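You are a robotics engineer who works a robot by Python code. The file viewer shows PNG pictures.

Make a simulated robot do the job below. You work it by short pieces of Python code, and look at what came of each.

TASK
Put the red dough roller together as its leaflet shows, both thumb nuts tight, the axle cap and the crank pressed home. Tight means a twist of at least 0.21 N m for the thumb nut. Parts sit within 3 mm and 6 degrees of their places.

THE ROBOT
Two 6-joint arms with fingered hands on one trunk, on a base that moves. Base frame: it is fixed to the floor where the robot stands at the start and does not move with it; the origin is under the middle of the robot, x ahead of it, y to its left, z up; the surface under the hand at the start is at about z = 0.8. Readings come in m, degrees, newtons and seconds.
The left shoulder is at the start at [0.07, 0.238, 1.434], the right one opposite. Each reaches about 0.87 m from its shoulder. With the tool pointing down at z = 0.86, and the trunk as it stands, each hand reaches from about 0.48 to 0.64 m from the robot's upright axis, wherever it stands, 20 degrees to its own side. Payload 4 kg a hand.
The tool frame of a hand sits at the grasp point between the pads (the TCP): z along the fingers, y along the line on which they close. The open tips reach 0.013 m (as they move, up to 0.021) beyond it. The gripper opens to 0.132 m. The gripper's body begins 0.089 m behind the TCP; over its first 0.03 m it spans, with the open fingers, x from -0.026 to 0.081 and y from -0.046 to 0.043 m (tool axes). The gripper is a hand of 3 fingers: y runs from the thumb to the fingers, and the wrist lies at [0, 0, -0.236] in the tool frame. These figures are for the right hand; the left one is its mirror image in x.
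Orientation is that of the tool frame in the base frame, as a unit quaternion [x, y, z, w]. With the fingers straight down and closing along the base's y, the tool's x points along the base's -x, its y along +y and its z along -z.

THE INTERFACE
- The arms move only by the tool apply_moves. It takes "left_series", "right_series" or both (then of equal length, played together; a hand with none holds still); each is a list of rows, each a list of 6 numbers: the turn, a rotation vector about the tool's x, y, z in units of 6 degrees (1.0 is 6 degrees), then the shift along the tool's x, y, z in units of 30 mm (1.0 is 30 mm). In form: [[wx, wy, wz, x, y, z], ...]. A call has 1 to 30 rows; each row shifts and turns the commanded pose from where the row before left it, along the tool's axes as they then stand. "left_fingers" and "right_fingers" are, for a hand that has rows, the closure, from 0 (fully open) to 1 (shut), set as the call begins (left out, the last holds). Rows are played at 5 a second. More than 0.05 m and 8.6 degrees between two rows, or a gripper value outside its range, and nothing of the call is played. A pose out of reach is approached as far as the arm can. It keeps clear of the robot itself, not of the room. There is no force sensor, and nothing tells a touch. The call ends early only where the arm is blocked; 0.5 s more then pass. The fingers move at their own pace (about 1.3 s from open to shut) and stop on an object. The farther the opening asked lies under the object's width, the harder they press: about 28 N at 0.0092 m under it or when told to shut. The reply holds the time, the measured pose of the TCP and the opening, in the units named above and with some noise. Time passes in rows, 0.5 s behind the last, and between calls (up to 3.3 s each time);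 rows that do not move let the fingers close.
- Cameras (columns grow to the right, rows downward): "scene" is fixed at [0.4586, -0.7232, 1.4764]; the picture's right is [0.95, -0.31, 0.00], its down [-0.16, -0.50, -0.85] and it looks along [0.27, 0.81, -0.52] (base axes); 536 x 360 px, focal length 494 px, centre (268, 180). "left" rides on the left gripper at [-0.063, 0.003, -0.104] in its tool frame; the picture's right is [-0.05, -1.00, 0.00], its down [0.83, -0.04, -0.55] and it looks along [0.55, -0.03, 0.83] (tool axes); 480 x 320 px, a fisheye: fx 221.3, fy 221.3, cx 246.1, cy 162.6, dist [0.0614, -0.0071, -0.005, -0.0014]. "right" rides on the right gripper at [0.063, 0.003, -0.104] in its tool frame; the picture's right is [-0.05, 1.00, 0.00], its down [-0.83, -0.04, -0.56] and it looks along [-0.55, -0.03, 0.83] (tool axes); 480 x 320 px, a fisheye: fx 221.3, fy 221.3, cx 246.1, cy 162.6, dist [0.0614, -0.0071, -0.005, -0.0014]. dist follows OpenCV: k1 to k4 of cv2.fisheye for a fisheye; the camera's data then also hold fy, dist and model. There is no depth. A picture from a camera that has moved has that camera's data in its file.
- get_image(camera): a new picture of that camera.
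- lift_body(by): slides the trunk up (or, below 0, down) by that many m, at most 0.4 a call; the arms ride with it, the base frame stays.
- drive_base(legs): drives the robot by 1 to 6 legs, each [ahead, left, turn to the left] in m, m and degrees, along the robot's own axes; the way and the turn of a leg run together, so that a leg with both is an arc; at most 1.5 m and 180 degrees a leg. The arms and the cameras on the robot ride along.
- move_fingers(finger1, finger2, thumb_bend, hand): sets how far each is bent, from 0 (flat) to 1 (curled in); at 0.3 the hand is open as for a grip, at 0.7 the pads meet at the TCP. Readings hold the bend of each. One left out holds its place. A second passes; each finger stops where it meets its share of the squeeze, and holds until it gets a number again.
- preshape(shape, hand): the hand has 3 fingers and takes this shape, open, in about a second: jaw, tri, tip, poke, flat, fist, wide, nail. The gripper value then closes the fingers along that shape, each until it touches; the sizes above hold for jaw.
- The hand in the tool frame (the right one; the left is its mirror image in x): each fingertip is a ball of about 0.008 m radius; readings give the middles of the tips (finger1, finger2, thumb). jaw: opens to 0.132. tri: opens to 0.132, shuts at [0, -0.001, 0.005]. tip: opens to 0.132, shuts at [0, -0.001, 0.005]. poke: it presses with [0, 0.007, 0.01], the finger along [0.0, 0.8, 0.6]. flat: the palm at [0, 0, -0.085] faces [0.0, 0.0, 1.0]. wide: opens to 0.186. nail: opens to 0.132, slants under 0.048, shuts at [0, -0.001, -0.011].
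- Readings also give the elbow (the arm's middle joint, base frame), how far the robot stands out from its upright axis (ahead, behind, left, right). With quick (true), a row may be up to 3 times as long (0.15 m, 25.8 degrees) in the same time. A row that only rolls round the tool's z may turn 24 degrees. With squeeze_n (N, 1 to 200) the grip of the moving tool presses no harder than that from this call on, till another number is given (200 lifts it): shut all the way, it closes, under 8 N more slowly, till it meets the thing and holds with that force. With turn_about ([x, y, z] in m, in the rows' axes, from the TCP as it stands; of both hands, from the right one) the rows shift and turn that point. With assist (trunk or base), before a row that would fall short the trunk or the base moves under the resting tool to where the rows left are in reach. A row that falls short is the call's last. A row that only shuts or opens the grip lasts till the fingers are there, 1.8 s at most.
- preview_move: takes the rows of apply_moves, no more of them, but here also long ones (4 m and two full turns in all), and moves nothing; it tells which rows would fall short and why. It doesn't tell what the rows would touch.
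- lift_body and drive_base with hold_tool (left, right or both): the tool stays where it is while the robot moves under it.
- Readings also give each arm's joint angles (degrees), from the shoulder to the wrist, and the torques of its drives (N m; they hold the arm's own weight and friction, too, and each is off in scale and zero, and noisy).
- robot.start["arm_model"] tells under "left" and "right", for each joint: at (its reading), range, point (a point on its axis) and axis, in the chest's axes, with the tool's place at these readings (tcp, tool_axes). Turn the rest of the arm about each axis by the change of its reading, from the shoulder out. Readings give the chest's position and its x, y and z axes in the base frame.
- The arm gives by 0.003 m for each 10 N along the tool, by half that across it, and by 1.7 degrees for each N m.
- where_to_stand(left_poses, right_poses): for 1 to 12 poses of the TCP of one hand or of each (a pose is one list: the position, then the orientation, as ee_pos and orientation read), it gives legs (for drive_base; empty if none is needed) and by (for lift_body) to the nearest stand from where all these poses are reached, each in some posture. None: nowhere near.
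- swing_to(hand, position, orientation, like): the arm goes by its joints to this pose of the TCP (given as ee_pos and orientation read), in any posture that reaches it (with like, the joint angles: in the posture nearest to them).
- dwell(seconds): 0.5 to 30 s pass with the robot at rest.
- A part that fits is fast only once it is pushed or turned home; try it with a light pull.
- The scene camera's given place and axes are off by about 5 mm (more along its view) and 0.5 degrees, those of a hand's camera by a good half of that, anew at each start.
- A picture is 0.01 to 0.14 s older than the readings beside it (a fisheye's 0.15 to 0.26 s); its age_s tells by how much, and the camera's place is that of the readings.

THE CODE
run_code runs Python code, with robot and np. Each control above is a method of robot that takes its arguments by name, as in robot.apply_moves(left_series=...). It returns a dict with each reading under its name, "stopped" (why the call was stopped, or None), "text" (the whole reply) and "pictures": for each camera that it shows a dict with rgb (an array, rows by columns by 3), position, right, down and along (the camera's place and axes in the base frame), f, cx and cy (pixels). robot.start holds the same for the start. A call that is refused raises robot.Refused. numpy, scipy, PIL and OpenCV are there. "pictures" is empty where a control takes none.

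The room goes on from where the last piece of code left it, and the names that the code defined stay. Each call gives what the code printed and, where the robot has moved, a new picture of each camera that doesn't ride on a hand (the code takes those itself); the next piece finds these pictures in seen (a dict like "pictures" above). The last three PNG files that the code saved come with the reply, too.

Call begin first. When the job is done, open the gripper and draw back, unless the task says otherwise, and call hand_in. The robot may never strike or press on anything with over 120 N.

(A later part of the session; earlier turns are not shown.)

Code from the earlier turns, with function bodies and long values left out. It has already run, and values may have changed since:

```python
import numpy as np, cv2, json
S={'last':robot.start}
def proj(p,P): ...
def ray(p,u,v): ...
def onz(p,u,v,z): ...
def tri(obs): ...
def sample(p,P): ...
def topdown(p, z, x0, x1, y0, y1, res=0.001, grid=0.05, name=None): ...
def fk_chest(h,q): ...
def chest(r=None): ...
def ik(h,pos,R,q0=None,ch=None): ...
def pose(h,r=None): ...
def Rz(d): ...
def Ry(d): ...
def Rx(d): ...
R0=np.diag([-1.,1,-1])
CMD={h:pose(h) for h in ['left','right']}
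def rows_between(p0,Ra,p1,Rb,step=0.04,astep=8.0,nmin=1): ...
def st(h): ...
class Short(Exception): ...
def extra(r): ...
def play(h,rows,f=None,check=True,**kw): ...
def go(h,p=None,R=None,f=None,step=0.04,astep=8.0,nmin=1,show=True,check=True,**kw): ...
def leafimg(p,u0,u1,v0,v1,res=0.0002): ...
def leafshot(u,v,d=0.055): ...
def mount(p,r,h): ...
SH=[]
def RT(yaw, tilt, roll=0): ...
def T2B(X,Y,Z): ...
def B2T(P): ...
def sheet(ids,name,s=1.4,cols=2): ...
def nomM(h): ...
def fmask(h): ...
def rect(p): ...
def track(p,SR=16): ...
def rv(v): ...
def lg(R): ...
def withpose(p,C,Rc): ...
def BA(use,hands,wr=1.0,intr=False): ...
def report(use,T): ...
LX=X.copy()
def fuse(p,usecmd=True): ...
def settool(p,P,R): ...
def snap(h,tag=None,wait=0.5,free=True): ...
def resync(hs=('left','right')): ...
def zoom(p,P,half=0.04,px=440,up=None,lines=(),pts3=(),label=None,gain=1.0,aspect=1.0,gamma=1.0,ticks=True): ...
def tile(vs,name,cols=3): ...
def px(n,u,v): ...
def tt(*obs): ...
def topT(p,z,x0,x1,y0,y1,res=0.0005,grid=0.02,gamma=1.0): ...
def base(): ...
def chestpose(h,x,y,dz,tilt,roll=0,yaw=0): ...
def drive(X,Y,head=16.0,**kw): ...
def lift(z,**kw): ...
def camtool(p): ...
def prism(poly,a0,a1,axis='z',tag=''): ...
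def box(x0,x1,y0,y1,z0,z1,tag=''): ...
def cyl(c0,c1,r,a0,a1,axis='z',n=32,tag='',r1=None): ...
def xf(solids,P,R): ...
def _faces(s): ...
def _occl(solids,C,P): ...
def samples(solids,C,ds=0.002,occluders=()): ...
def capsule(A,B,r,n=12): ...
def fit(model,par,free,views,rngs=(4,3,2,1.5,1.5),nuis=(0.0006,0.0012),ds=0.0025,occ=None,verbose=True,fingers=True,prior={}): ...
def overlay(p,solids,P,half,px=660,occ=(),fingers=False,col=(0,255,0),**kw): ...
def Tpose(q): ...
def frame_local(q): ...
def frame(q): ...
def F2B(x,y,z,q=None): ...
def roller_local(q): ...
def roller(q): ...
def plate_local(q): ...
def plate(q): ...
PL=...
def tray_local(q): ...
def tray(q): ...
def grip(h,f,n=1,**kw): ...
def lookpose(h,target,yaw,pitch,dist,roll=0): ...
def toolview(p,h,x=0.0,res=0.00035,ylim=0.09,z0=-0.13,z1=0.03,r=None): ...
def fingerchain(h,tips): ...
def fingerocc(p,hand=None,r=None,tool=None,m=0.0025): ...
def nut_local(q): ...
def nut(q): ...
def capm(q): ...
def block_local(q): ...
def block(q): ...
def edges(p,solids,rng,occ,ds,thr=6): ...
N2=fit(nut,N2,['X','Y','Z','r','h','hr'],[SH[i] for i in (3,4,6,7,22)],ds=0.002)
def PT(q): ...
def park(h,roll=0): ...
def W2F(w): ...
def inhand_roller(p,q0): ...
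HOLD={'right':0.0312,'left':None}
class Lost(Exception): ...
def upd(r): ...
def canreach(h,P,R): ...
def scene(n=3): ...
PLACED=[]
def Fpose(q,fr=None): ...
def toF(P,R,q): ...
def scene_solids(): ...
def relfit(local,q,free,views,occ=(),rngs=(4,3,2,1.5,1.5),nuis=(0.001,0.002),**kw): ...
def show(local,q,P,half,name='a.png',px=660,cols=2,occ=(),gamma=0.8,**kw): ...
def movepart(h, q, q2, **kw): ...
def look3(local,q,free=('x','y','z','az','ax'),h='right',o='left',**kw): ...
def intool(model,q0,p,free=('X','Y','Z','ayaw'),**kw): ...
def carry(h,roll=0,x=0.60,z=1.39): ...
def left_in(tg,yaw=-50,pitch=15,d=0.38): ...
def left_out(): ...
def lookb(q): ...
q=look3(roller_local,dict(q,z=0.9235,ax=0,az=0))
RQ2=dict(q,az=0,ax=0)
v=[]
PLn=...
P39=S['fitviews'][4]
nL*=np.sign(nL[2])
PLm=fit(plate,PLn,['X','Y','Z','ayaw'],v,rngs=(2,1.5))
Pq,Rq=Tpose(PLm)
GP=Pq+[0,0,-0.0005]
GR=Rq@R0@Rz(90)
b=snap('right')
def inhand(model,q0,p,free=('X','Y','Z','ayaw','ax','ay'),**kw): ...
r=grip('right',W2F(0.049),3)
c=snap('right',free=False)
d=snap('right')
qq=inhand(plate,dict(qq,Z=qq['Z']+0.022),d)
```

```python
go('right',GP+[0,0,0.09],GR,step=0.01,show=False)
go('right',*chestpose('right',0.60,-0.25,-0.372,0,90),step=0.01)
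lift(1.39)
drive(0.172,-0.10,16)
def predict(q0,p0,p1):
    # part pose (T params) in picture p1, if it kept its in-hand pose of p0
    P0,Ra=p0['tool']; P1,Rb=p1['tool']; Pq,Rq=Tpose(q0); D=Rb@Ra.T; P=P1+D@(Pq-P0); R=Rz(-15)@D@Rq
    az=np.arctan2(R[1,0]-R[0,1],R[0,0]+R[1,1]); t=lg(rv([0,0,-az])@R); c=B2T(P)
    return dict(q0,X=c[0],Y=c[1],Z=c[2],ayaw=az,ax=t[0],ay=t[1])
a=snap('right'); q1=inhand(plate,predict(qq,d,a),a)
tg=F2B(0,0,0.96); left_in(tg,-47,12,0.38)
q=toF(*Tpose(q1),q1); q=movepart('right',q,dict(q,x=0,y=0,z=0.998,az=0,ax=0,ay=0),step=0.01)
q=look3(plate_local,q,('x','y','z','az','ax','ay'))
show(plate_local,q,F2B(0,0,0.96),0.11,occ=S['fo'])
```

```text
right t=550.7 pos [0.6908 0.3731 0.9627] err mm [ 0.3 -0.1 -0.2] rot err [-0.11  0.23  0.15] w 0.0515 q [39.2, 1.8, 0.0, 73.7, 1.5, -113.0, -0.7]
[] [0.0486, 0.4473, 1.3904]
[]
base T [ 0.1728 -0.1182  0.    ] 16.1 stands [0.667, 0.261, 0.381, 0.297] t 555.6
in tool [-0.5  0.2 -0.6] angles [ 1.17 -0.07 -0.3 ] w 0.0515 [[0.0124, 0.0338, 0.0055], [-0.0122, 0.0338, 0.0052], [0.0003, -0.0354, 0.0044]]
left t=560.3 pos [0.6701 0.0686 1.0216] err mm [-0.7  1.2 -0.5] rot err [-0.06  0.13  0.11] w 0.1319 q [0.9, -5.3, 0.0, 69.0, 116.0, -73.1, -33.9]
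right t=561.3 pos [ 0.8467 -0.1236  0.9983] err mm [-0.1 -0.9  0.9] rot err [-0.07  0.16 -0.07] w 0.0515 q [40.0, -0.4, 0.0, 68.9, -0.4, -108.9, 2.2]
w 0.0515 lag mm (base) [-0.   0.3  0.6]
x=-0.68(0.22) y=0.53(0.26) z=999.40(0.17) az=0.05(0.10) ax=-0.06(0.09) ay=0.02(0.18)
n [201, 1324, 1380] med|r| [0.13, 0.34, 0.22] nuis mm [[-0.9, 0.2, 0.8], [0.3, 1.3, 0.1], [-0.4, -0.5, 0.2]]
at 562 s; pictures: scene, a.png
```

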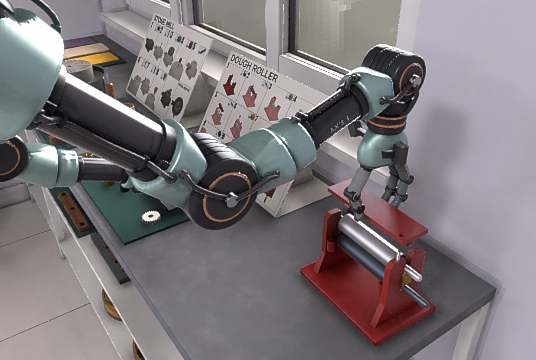

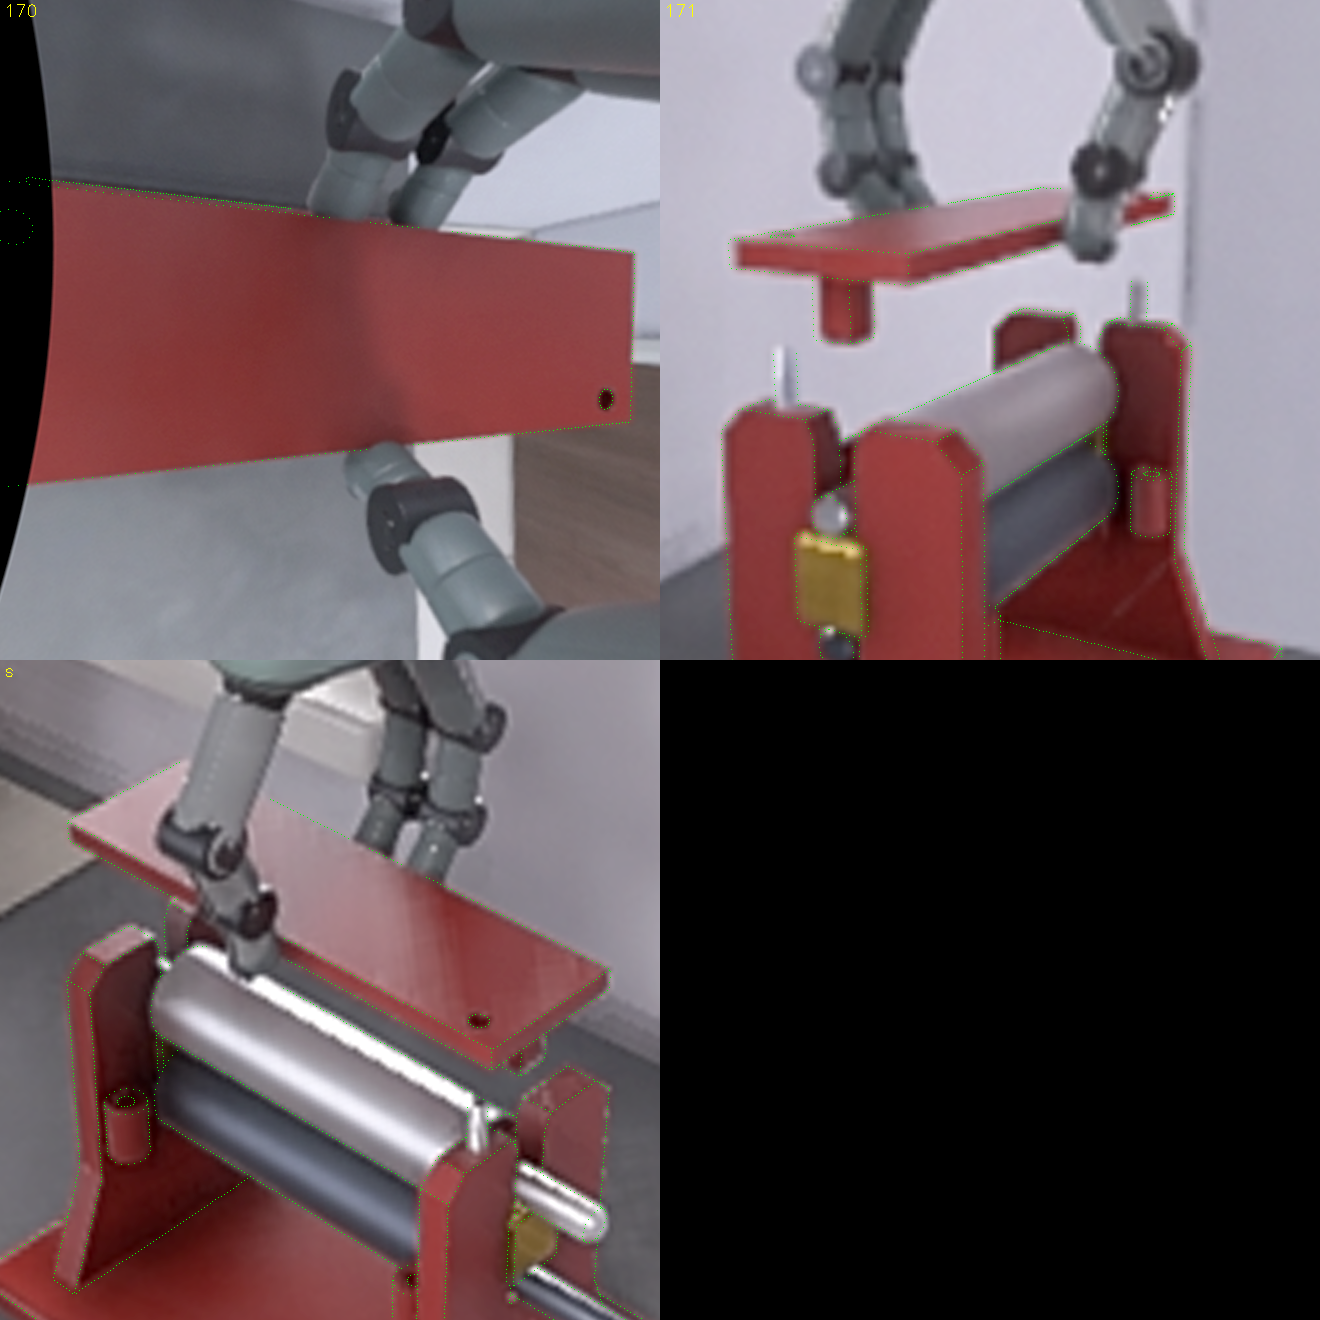

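```python
F6=('x','y','z','az','ax','ay')
q=movepart('right',q,dict(q,x=0,y=0,z=0.978,az=0,ax=0,ay=0),step=0.005); q=look3(plate_local,q,F6)
q=movepart('right',q,dict(q,x=0,y=0,z=0.9765,az=0,ax=0,ay=0),step=0.001); q=look3(plate_local,q,F6)
q=movepart('right',q,dict(q,x=q['x']*0.3,y=q['y']*0.3,z=0.970),step=0.0015); q=look3(plate_local,q,F6)
show(plate_local,q,F2B(0,0,0.95),0.11,occ=S['fo'])
```

```text
right t=563.3 pos [ 0.8483 -0.124   0.9774] err mm [ 0.7 -1.   1.4] rot err [-0.13  0.16  0.15] w 0.0515 q [39.1, -0.3, 0.0, 66.4, -0.3, -105.5, 2.2]
w 0.0515 lag mm (base) [-0.2 -0.2  0.9]
x=0.41(0.17) y=-0.33(0.22) z=977.52(0.15) az=0.10(0.09) ax=-0.14(0.08) ay=0.31(0.19)
n [217, 1230, 1288] med|r| [0.15, 0.33, 0.22] nuis mm [[-0.3, 0.2, 0.0], [0.3, 1.3, 0.0], [-0.4, -0.3, -0.0]]
right t=564.6 pos [ 0.847  -0.1223  0.9751] err mm [-0.2  0.5  0.1] rot err [0.09 0.24 0.25] w 0.0515 q [38.8, -0.2, 0.0, 66.7, 0.2, -105.3, 2.2]
w 0.0515 lag mm (base) [ 0.2 -0.2  0.3]
x=0.10(0.16) y=0.41(0.21) z=976.11(0.14) az=-0.00(0.09) ax=0.24(0.08) ay=0.11(0.19)
n [222, 1234, 1275] med|r| [0.18, 0.33, 0.22] nuis mm [[-0.5, 0.2, 0.0], [0.2, 1.2, 0.1], [-0.3, -0.3, -0.1]]
right t=566.4 pos [ 0.8471 -0.1231  0.9693] err mm [-0.1 -0.   0.4] rot err [0.09 0.24 0.25] w 0.0515 q [38.7, 0.0, 0.0, 65.7, 0.4, -104.2, 2.2]
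w 0.0515 lag mm (base) [0.6 0.5 0. ]
x=0.48(0.15) y=-0.58(0.21) z=970.05(0.14) az=0.07(0.09) ax=0.14(0.08) ay=0.17(0.20)
n [284, 1193, 1256] med|r| [0.23, 0.31, 0.23] nuis mm [[-0.2, -0.7, 0.6], [0.1, 1.3, 0.1], [-0.3, -0.2, -0.1]]
at 567 s; pictures: scene, a.png
```

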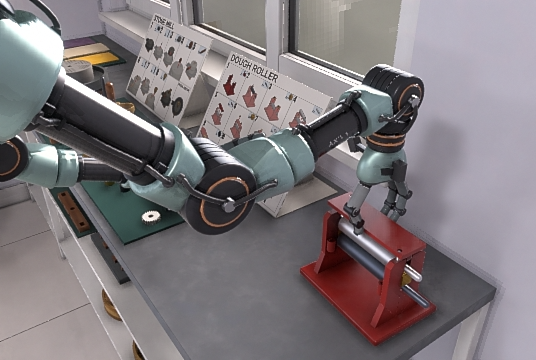

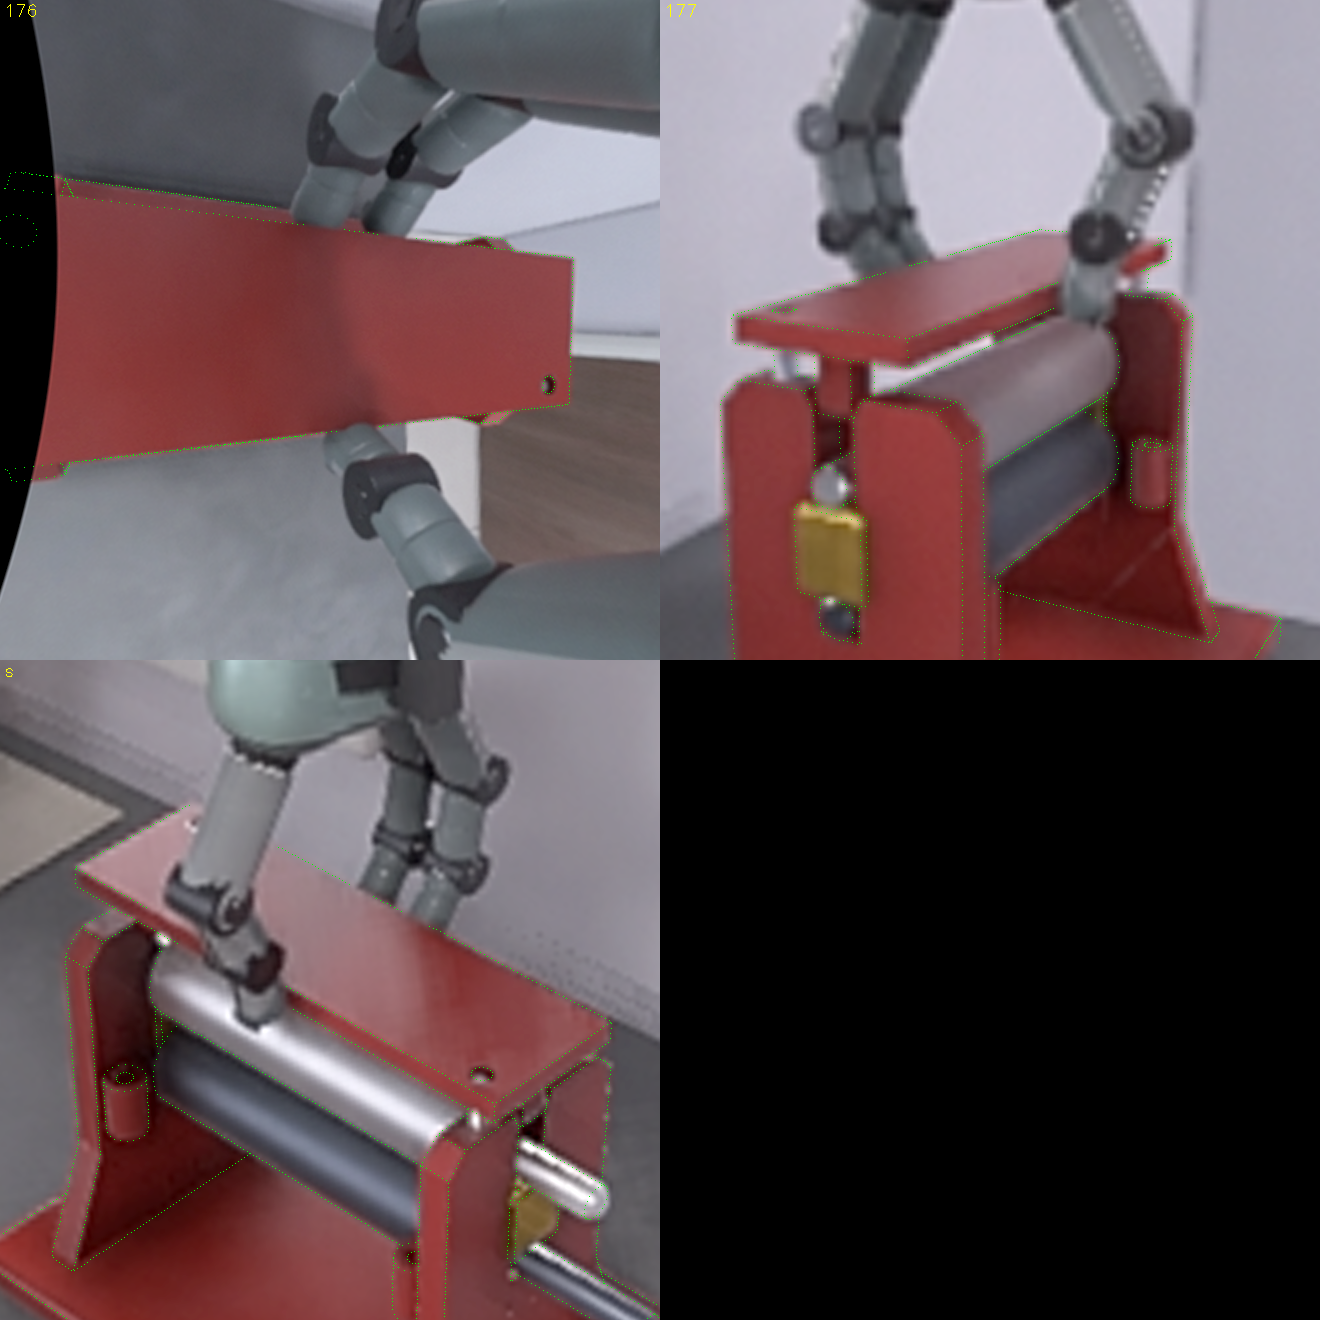

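```python
q=movepart('right',q,dict(q,x=0.0002,y=-0.0002,z=0.9575),step=0.002); q=look3(plate_local,q,F6)
assert q['z']<0.9595
HOLD['right']=None; grip('right',W2F(0.075),2)
go('right',CMD['right'][0]+[0,0,0.05],step=0.015)
q=look3(plate_local,dict(q,z=0.958),F6); PQ=dict(q); 
show(plate_local,q,F2B(0,0,0.94),0.11,occ=S['fo'])
PLACED.append((plate_local,PQ))
```

```text
right t=568.8 pos [ 0.8489 -0.1227  0.9572] err mm [2.1 0.1 0.8] rot err [0.11 0.08 0.25] w 0.0518 q [38.3, 0.0, 0.0, 64.2, 0.4, -102.3, 2.1]
w 0.0518 lag mm (base) [1.1 0.4 1.4]
x=0.20(0.13) y=-0.55(0.22) z=958.72(0.14) az=0.19(0.09) ax=-0.01(0.09) ay=0.23(0.22)
n [311, 1053, 1199] med|r| [0.18, 0.31, 0.2] nuis mm [[-0.5, -1.6, -0.3], [0.1, 1.2, 0.4], [-0.4, -0.4, 0.0]]
right t=571.8 pos [ 0.8479 -0.1252  1.0084] err mm [ 1.1 -2.4  2. ] rot err [0.11 0.08 0.25] w 0.0746 q [40.3, 0.0, 0.0, 70.2, 0.4, -110.2, 2.2]
w 0.0746 lag mm (base) [ 0.8 -1.8  1.4]
x=0.29(0.13) y=-0.53(0.21) z=958.72(0.14) az=0.17(0.09) ax=0.00(0.09) ay=0.18(0.19)
n [463, 1159, 1259] med|r| [0.17, 0.28, 0.18] nuis mm [[-0.1, 0.3, 0.9], [0.1, 1.5, 0.4], [-0.4, -0.5, 0.1]]
at 572 s; pictures: scene, a.png
```

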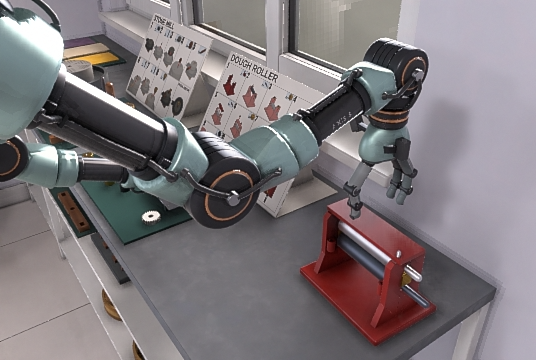

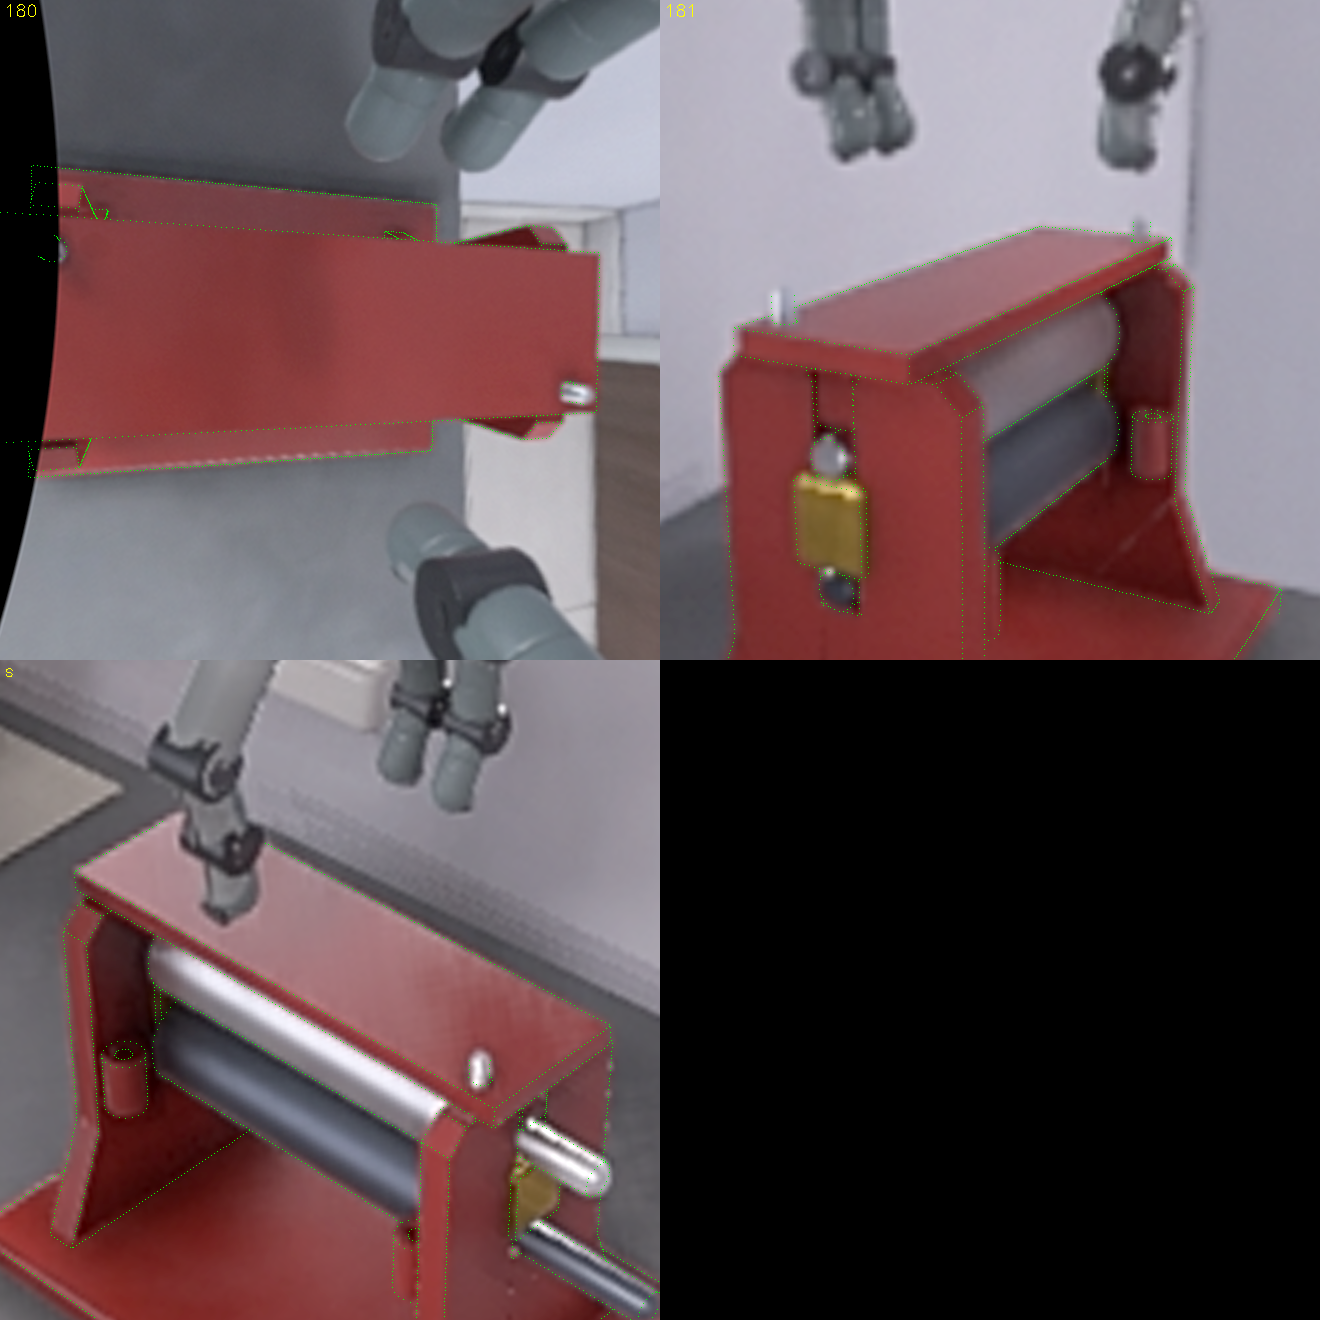

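```python
left_out()
go('right',CMD['right'][0]+[0,0,0.04],RT(16,17,90),show=False); park('right',30)
drive(-0.03,0.555,16); lift(1.335)
upd(robot.preshape(shape='tri',hand='right'))
Pb=PT(N2); v=[]
for dP,R in [((0.0,-0.02,0.10),RT(16,12,0)),((-0.005,-0.005,0.04),RT(16,35,0)),((0.02,-0.01,0.06),RT(16,10,0)),((0.02,-0.01,0.06),RT(16,12,170)),((0,0,0.045),RT(16,0,-60))]:
    go('right',Pb+T2B(*dP),R,show=False,f=W2F(0.06)); v.append(snap('right'))
def nut_local(q): return [cyl(0,0,q['r'],-q['h'],0,n=12),cyl(0,0,q['hr'],-0.002,1e-5,n=16,tag='hole')]
tile([zoom(p,Pb-[0,0,0.008],0.022,440,gamma=0.7) for p in v],'a.png',3)
```

```text
left t=577.0 pos [0.6585 0.3573 1.169 ] err mm [ 0.6  2.5 -0.2] rot err [-0.32  0.07 -0.21] w 0.1319 q [18.8, 15.5, 0.0, 127.2, 14.9, -102.7, 99.6]
right t=580.4 pos [ 0.815  -0.1839  1.1691] err mm [ 1.8 -0.7 -0.4] rot err [-0.18 -0.01  0.05] w 0.0747 q [18.6, 17.3, 0.0, 127.2, 16.0, -102.2, -49.5]
[]
base T [-0.021   0.5581  0.    ] 15.2 stands [0.603, 0.248, 0.383, 0.397] t 584.4
[] [-0.1653, 0.5356, 1.336]
Traceback (most recent call last):
  File "code89", line 8, in <module>
    go('right',Pb+T2B(*dP),R,show=False,f=W2F(0.06)); v.append(snap('right'))
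    ~~^^^^^^^^^^^^^^^^^^^^^^^^^^^^^^^^^^^^^^^^^^^^^^
  File "code6", line 25, in go
    r=play(h,rows[i:i+30],f,check,**kw)
  File "code6", line 10, in play
    raise Short('PREVIEW: '+pv['text'])
Short: PREVIEW: right hand would fall short: row 13, 14, 15, 16, 17 (row 13: joint 6 at its end (1 is at the shoulder); short by 0.001 m and 5.0 degrees; another posture of the arm reaches the last pose; with assist the robot looks for a place from which the rows are in reach)
right fingertips at the last pose, as now bent (base frame): [[0.371, 0.423, 0.865], [0.377, 0.446, 0.865], [0.449, 0.416, 0.866]]
at 597 s; pictures: scene
```

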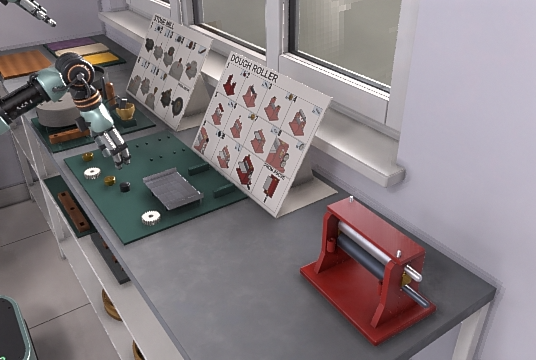

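```python
go('right',Pb+[0,0,0.06],RT(16,5,50),show=False)
go('right',Pb+[0,0,0.045],RT(16,0,-60),show=False); v.append(snap('right'))
def nut_local(q): return [cyl(0,0,q['r'],-q['h'],0,n=12),cyl(0,0,q['hr'],-0.002,1e-5,n=16,tag='hole')]
tile([zoom(p,Pb-[0,0,0.008],0.022,440,gamma=0.7) for p in v],'a.png',3)
```

```text
at 605 s; pictures: scene, a.png
```

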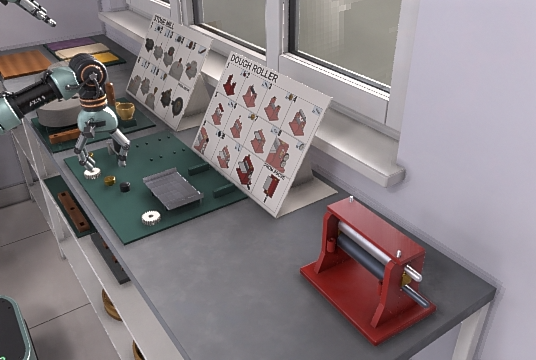

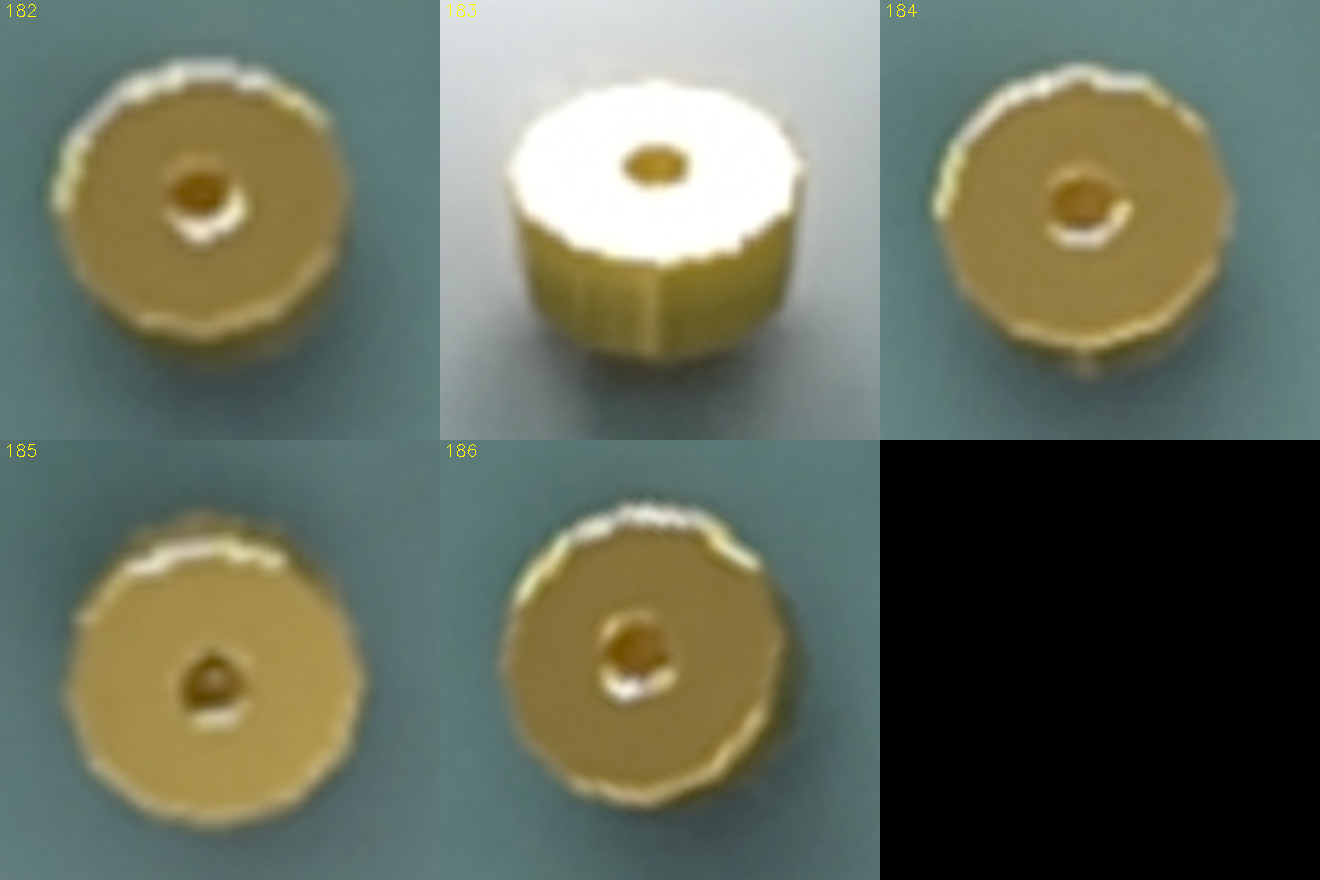

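```python
N2n=fit(nut,dict(N2,r=0.0143,h=0.016,Z=0.8245,ayaw=np.radians(1.5),hr=0.003),['X','Y','Z','ayaw','r','h'],v,ds=0.0015,rngs=(3,2,1.5,1.2),prior={'ayaw':0.05})
tile([overlay(p,nut(N2n),Pb-[0,0,0.008],0.022,440,gamma=0.7) for p in S['fitviews']],'a.png',3)
```

```text
X=506.57(0.37) Y=304.98(0.30) Z=824.08(0.70) ayaw=2.40(0.50) r=14.53(0.07) h=11.83(0.30)
n [114, 144, 129, 126, 128] med|r| [0.27, 0.34, 0.2, 0.21, 0.24] nuis mm [[0.0, -0.4, -0.2], [-0.6, 0.2, 0.2], [0.5, -0.4, 0.0], [0.1, 0.0, -0.1], [-0.0, 0.5, 0.0]]
at 605 s; pictures: a.png
```

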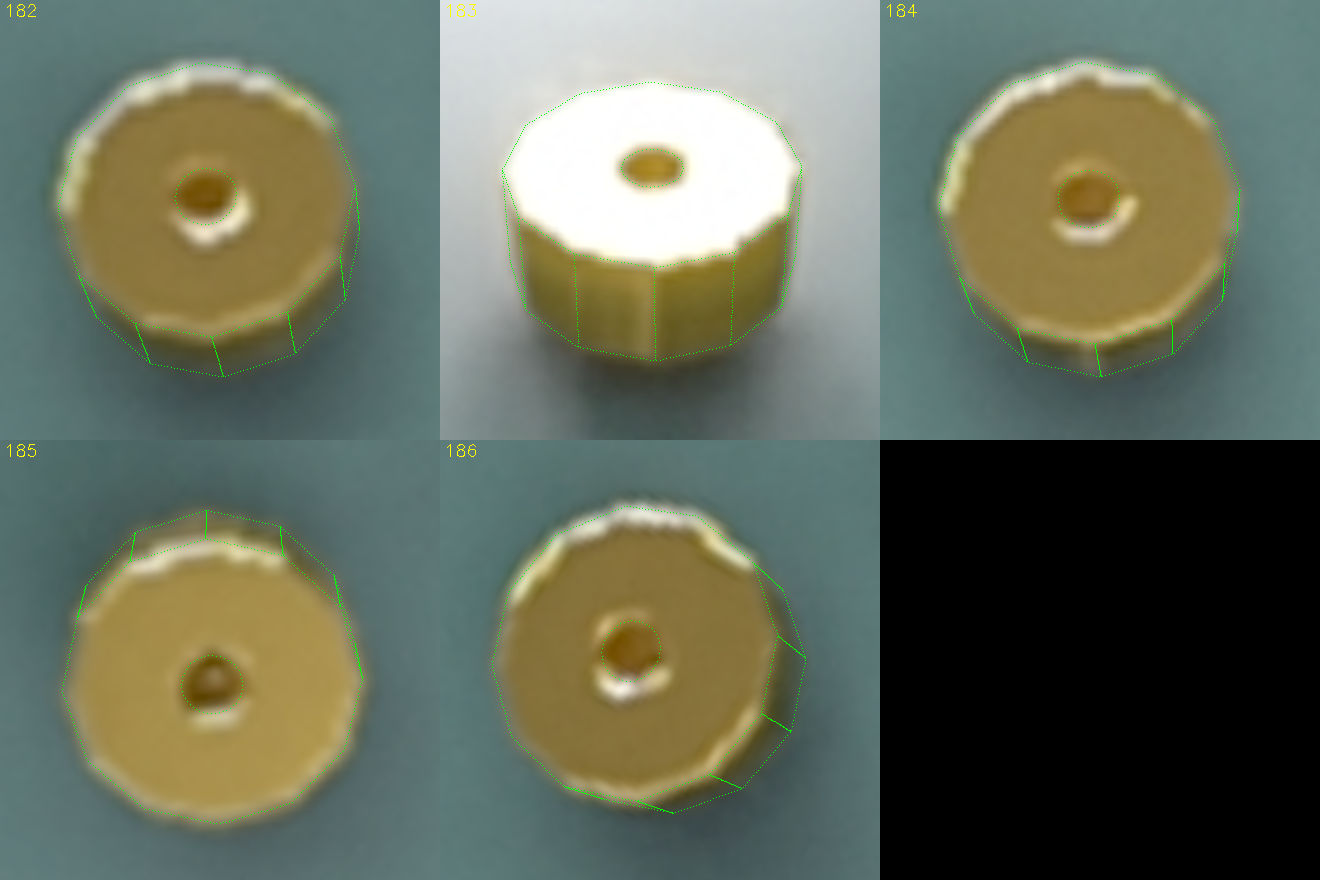

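```python
N2n['h']=0.0135
Pq,Rq=Tpose(N2n); GP=Pq+[0,0,-0.0003]; GR=Rq@Rz(45)@R0
go('right',GP+[0,0,0.025],GR,f=W2F(0.040),nmin=3); a=snap('right')
N2m=fit(nut,N2n,['X','Y'],[v[-1],a],ds=0.0015,rngs=(2,1.5,1.2)); Pq,Rq=Tpose(N2m); GP=Pq+[0,0,-0.0003]
go('right',GP,GR,step=0.006); b=snap('right')
kw=dict(ds=0.001,prior={'Z':0.0007,'ax':0.03,'ay':0.03,'ayaw':0.1},rngs=(4,3,2,1.5))
inhand(nut,N2m,b,**kw)
r=grip('right',W2F(0.017),3); c=snap('right',free=False); qq=inhand(nut,N2m,c,**kw); HOLD['right']=r['right_gripper_width']
go('right',GP+[0,0,0.02],GR,step=0.005); d=snap('right'); qq=inhand(nut,dict(qq,Z=qq['Z']+0.02),d,**kw)
tile([zoom(b,Pq-[0,0,0.007],0.035,440,gamma=0.7),zoom(c,Pq-[0,0,0.007],0.035,440,gamma=0.7),overlay(d,nut(qq),PT(qq)-[0,0,0.007],0.035,440,gamma=0.7)],'a.png',3)
```

```text
right t=606.6 pos [0.4116 0.4262 0.8492] err mm [1.2 0.5 0.4] rot err [0.08 0.31 0.27] w 0.0403 q [21.3, 3.0, 0.0, 81.1, 3.0, -102.5, -137.8]
X=506.16(0.46) Y=304.57(0.46)
n [126, 128] med|r| [0.26, 0.33] nuis mm [[-0.2, 0.1, -0.1], [0.2, -0.1, -0.2]]
right t=608.3 pos [0.4106 0.4231 0.823 ] err mm [ 0.5 -2.1 -0.8] rot err [0.08 0.31 0.27] w 0.0403 q [20.6, 3.0, 0.0, 77.4, 3.0, -98.2, -138.1]
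in tool [-0.9  0.  -0.4] angles [ 3.54  1.27 -1.77] w 0.0403 [[0.0119, 0.0278, 0.0052], [-0.0121, 0.028, 0.0048], [-0.0003, -0.0295, 0.0038]]
in tool [-1.   2.1 -0.9] angles [ 1.81  0.11 -1.34] w 0.0225 [[0.0124, 0.0167, 0.0037], [-0.0123, 0.0161, 0.0056], [-0.0005, -0.0183, 0.0031]]
right t=612.2 pos [0.4107 0.4248 0.8433] err mm [ 0.6 -0.4 -0.5] rot err [0.14 0.22 0.27] w 0.0218 q [20.8, 3.1, 0.0, 80.8, 3.1, -101.6, -137.9]
in tool [-1.2  2.1 -0.4] angles [ 2.44  0.3  -2.25] w 0.0218 [[0.0124, 0.0167, 0.0037], [-0.0123, 0.0161, 0.0056], [-0.0005, -0.0183, 0.0031]]
at 613 s; pictures: scene, a.png
```

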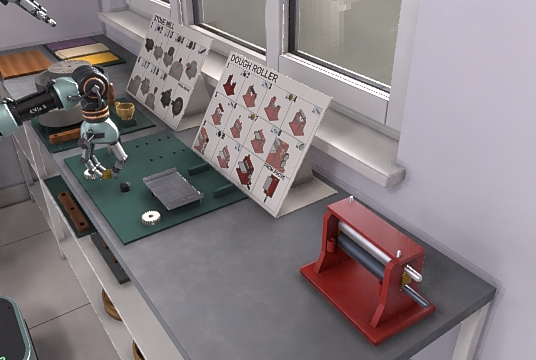

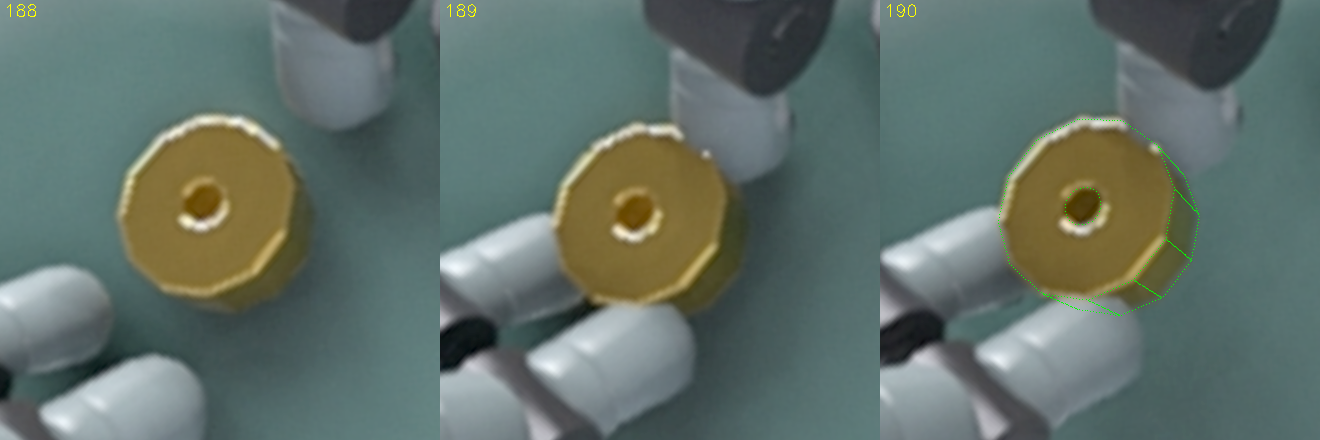

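```python
go('right',GP+[0,0,0.08],GR,step=0.012,show=False)
carry('right',-70)
drive(0.165,-0.17,16)
a=snap('right'); q1=predict(qq,d,a); q1=inhand(nut,q1,a,**kw); NUTREF=(q1,a)
SR=(-0.0203,-0.0818); SL=(0.0203,0.0818)
tg=F2B(*SR,0.97); left_in(tg,-50,10,0.37)
q=toF(*Tpose(dict(q1,ax=0,ay=0)),q1)
q=movepart('right',q,dict(q,x=SR[0],y=SR[1],z=0.997),step=0.01)
q=movepart('right',q,dict(q,z=0.986),step=0.005)
def lookn(q): return look3(nut_local,q,F6,ds=0.0015,prior={'ax':0.02,'ay':0.02,'az':0.1},rngs=(3,2,1.5,1.2))
q=lookn(q)
show(nut_local,q,F2B(*SR,0.97),0.035,occ=S['fo'])
```

```text
right t=615.8 pos [0.4819 0.4504 0.9616] err mm [2.1 0.5 0.8] rot err [-0.01 -0.16 -0.14] w 0.0218 q [39.4, 2.0, 0.0, 72.8, 1.5, -111.8, -160.4]
[] [-0.1643, 0.5357, 1.3896]
[]
base T [ 0.159 -0.172  0.   ] 15.2 stands [0.666, 0.255, 0.384, 0.338] t 621.9
in tool [-1.3  2.  -0.2] angles [26.83 -0.37 -2.8 ] w 0.0218 [[0.0124, 0.0167, 0.0037], [-0.0123, 0.0161, 0.0056], [-0.0005, -0.0183, 0.0031]]
left t=626.5 pos [ 0.6855 -0.0127  1.0219] err mm [-0.5  1.3  0.7] rot err [-0.38  0.01  0.11] w 0.1319 q [5.9, -6.9, 0.0, 60.8, 116.8, -76.5, -36.8]
right t=627.8 pos [ 0.8478 -0.2096  0.9963] err mm [-0.9 -0.6 -0.2] rot err [ 0.01 -0.    0.11] w 0.0218 q [39.2, 1.5, 0.0, 69.5, 1.1, -108.6, -160.3]
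right t=628.7 pos [ 0.8475 -0.2082  0.9859] err mm [-1.2  0.8  0.4] rot err [0.09 0.08 0.11] w 0.0218 q [38.7, 1.5, 0.0, 68.5, 1.1, -107.0, -160.3]
w 0.0218 lag mm (base) [-0.7  1.9 -0.4]
x=-21.14(0.17) y=-82.26(0.21) z=986.92(0.32) az=26.93(1.42) ax=-0.24(0.75) ay=-0.32(0.79)
n [1155, 1692, 1939] med|r| [0.31, 0.22, 0.17] nuis mm [[0.6, -1.0, -0.5], [-1.5, 3.2, 0.6], [-0.3, -1.0, -0.3]]
at 629 s; pictures: scene, a.png
```

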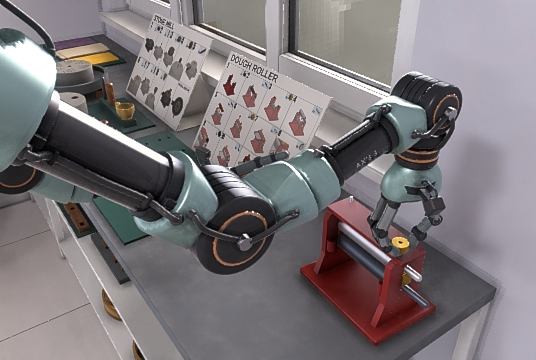

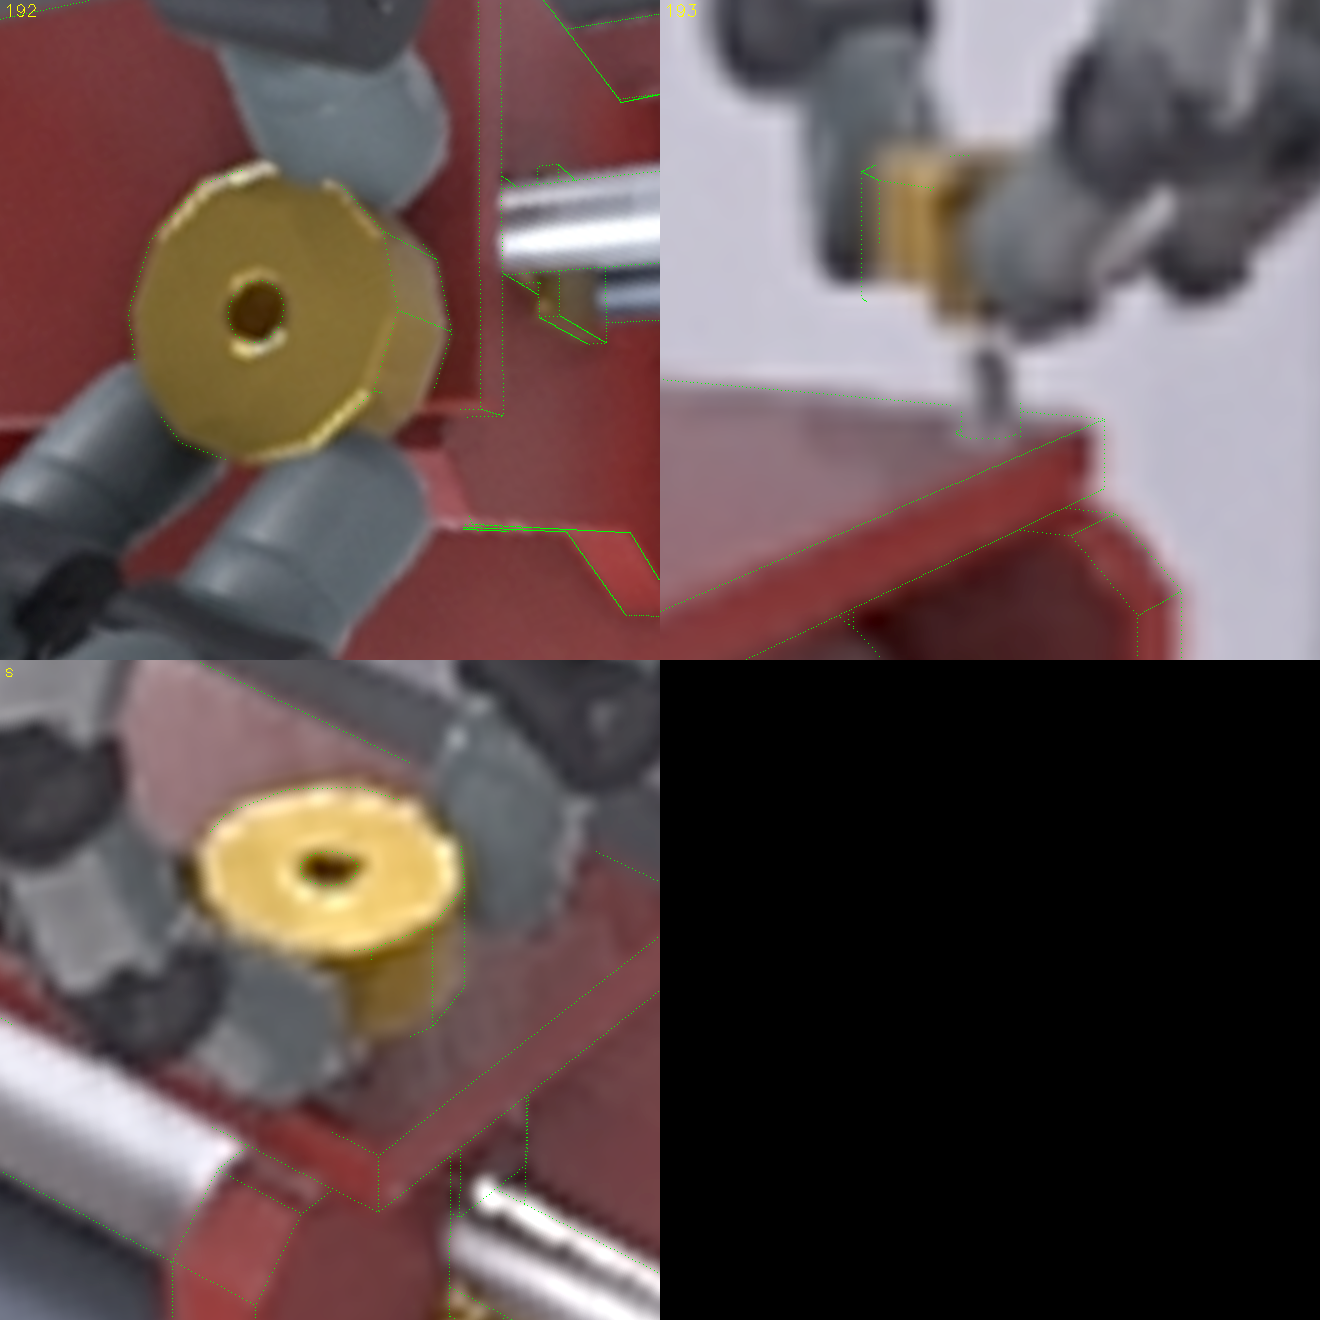

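```python
def nut_local(q): return [cyl(0,0,q['r'],-0.0125,0,n=12),cyl(0,0,q['hr'],-0.002,1e-5,n=16,tag='hole'),cyl(0,0,0.007,-0.0165,-0.0125,n=16,tag='occ')]
q.update(ax=0,ay=0)
q=movepart('right',q,dict(q,x=SR[0],y=SR[1],z=0.9865),step=0.002); q=lookn(q); q.update(ax=0,ay=0)
q=movepart('right',q,dict(q,x=SR[0],y=SR[1],z=0.9835),step=0.001); q=lookn(q); print(S['last']['right_joint torques'])
go('right',CMD['right'][0]-[0,0,0.002],nmin=2); q=lookn(q); print(S['last']['right_joint torques'])
show(nut_local,q,F2B(*SR,0.97),0.035,occ=S['fo'])
```

```text
right t=629.9 pos [ 0.8489 -0.2078  0.9846] err mm [-0.5  0.6 -0.5] rot err [ 0.01 -0.    0.11] w 0.0218 q [38.8, 1.4, 0.0, 68.1, 1.0, -106.8, -160.3]
w 0.0218 lag mm (base) [-0.6  0.9 -0.6]
x=-20.06(0.16) y=-81.57(0.19) z=986.78(0.29) az=25.15(1.20) ax=-0.87(0.73) ay=-0.03(0.78)
n [1129, 1673, 1935] med|r| [0.28, 0.21, 0.17] nuis mm [[0.7, 0.4, -0.2], [-1.5, 3.2, 0.7], [-0.4, -1.0, -0.3]]
right t=631.2 pos [ 0.8476 -0.2089  0.9817] err mm [-1.7 -0.2 -0.1] rot err [ 0.01 -0.    0.11] w 0.0218 q [38.7, 1.5, 0.0, 67.9, 1.1, -106.4, -160.3]
w 0.0218 lag mm (base) [-1.7  0.6 -0. ]
x=-20.31(0.16) y=-82.88(0.19) z=983.91(0.29) az=27.02(1.32) ax=-0.70(0.73) ay=-0.25(0.76)
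n [1180, 1653, 1933] med|r| [0.27, 0.21, 0.17] nuis mm [[2.1, -0.5, -0.4], [-1.5, 3.2, 0.7], [-0.4, -1.0, -0.4]]
[14.65, 0.48, -0.35, 6.18, -0.13, -0.03, 0.22]
right t=632.5 pos [ 0.8486 -0.2082  0.9814] err mm [-0.7  0.5  1.6] rot err [ 0.01 -0.    0.11] w 0.0219 q [38.7, 1.5, 0.0, 67.5, 1.1, -106.0, -160.4]
w 0.0219 lag mm (base) [-0.8  1.3  1.4]
x=-20.06(0.16) y=-82.53(0.19) z=982.86(0.29) az=26.42(1.22) ax=-0.12(0.72) ay=-1.22(0.80)
n [1150, 1670, 1929] med|r| [0.28, 0.21, 0.17] nuis mm [[1.4, -0.6, -1.3], [-1.6, 3.1, 0.8], [-0.3, -1.0, -0.3]]
[13.46, 1.0, -0.21, 5.42, -0.4, -0.1, 0.19]
at 633 s; pictures: scene, a.png
```

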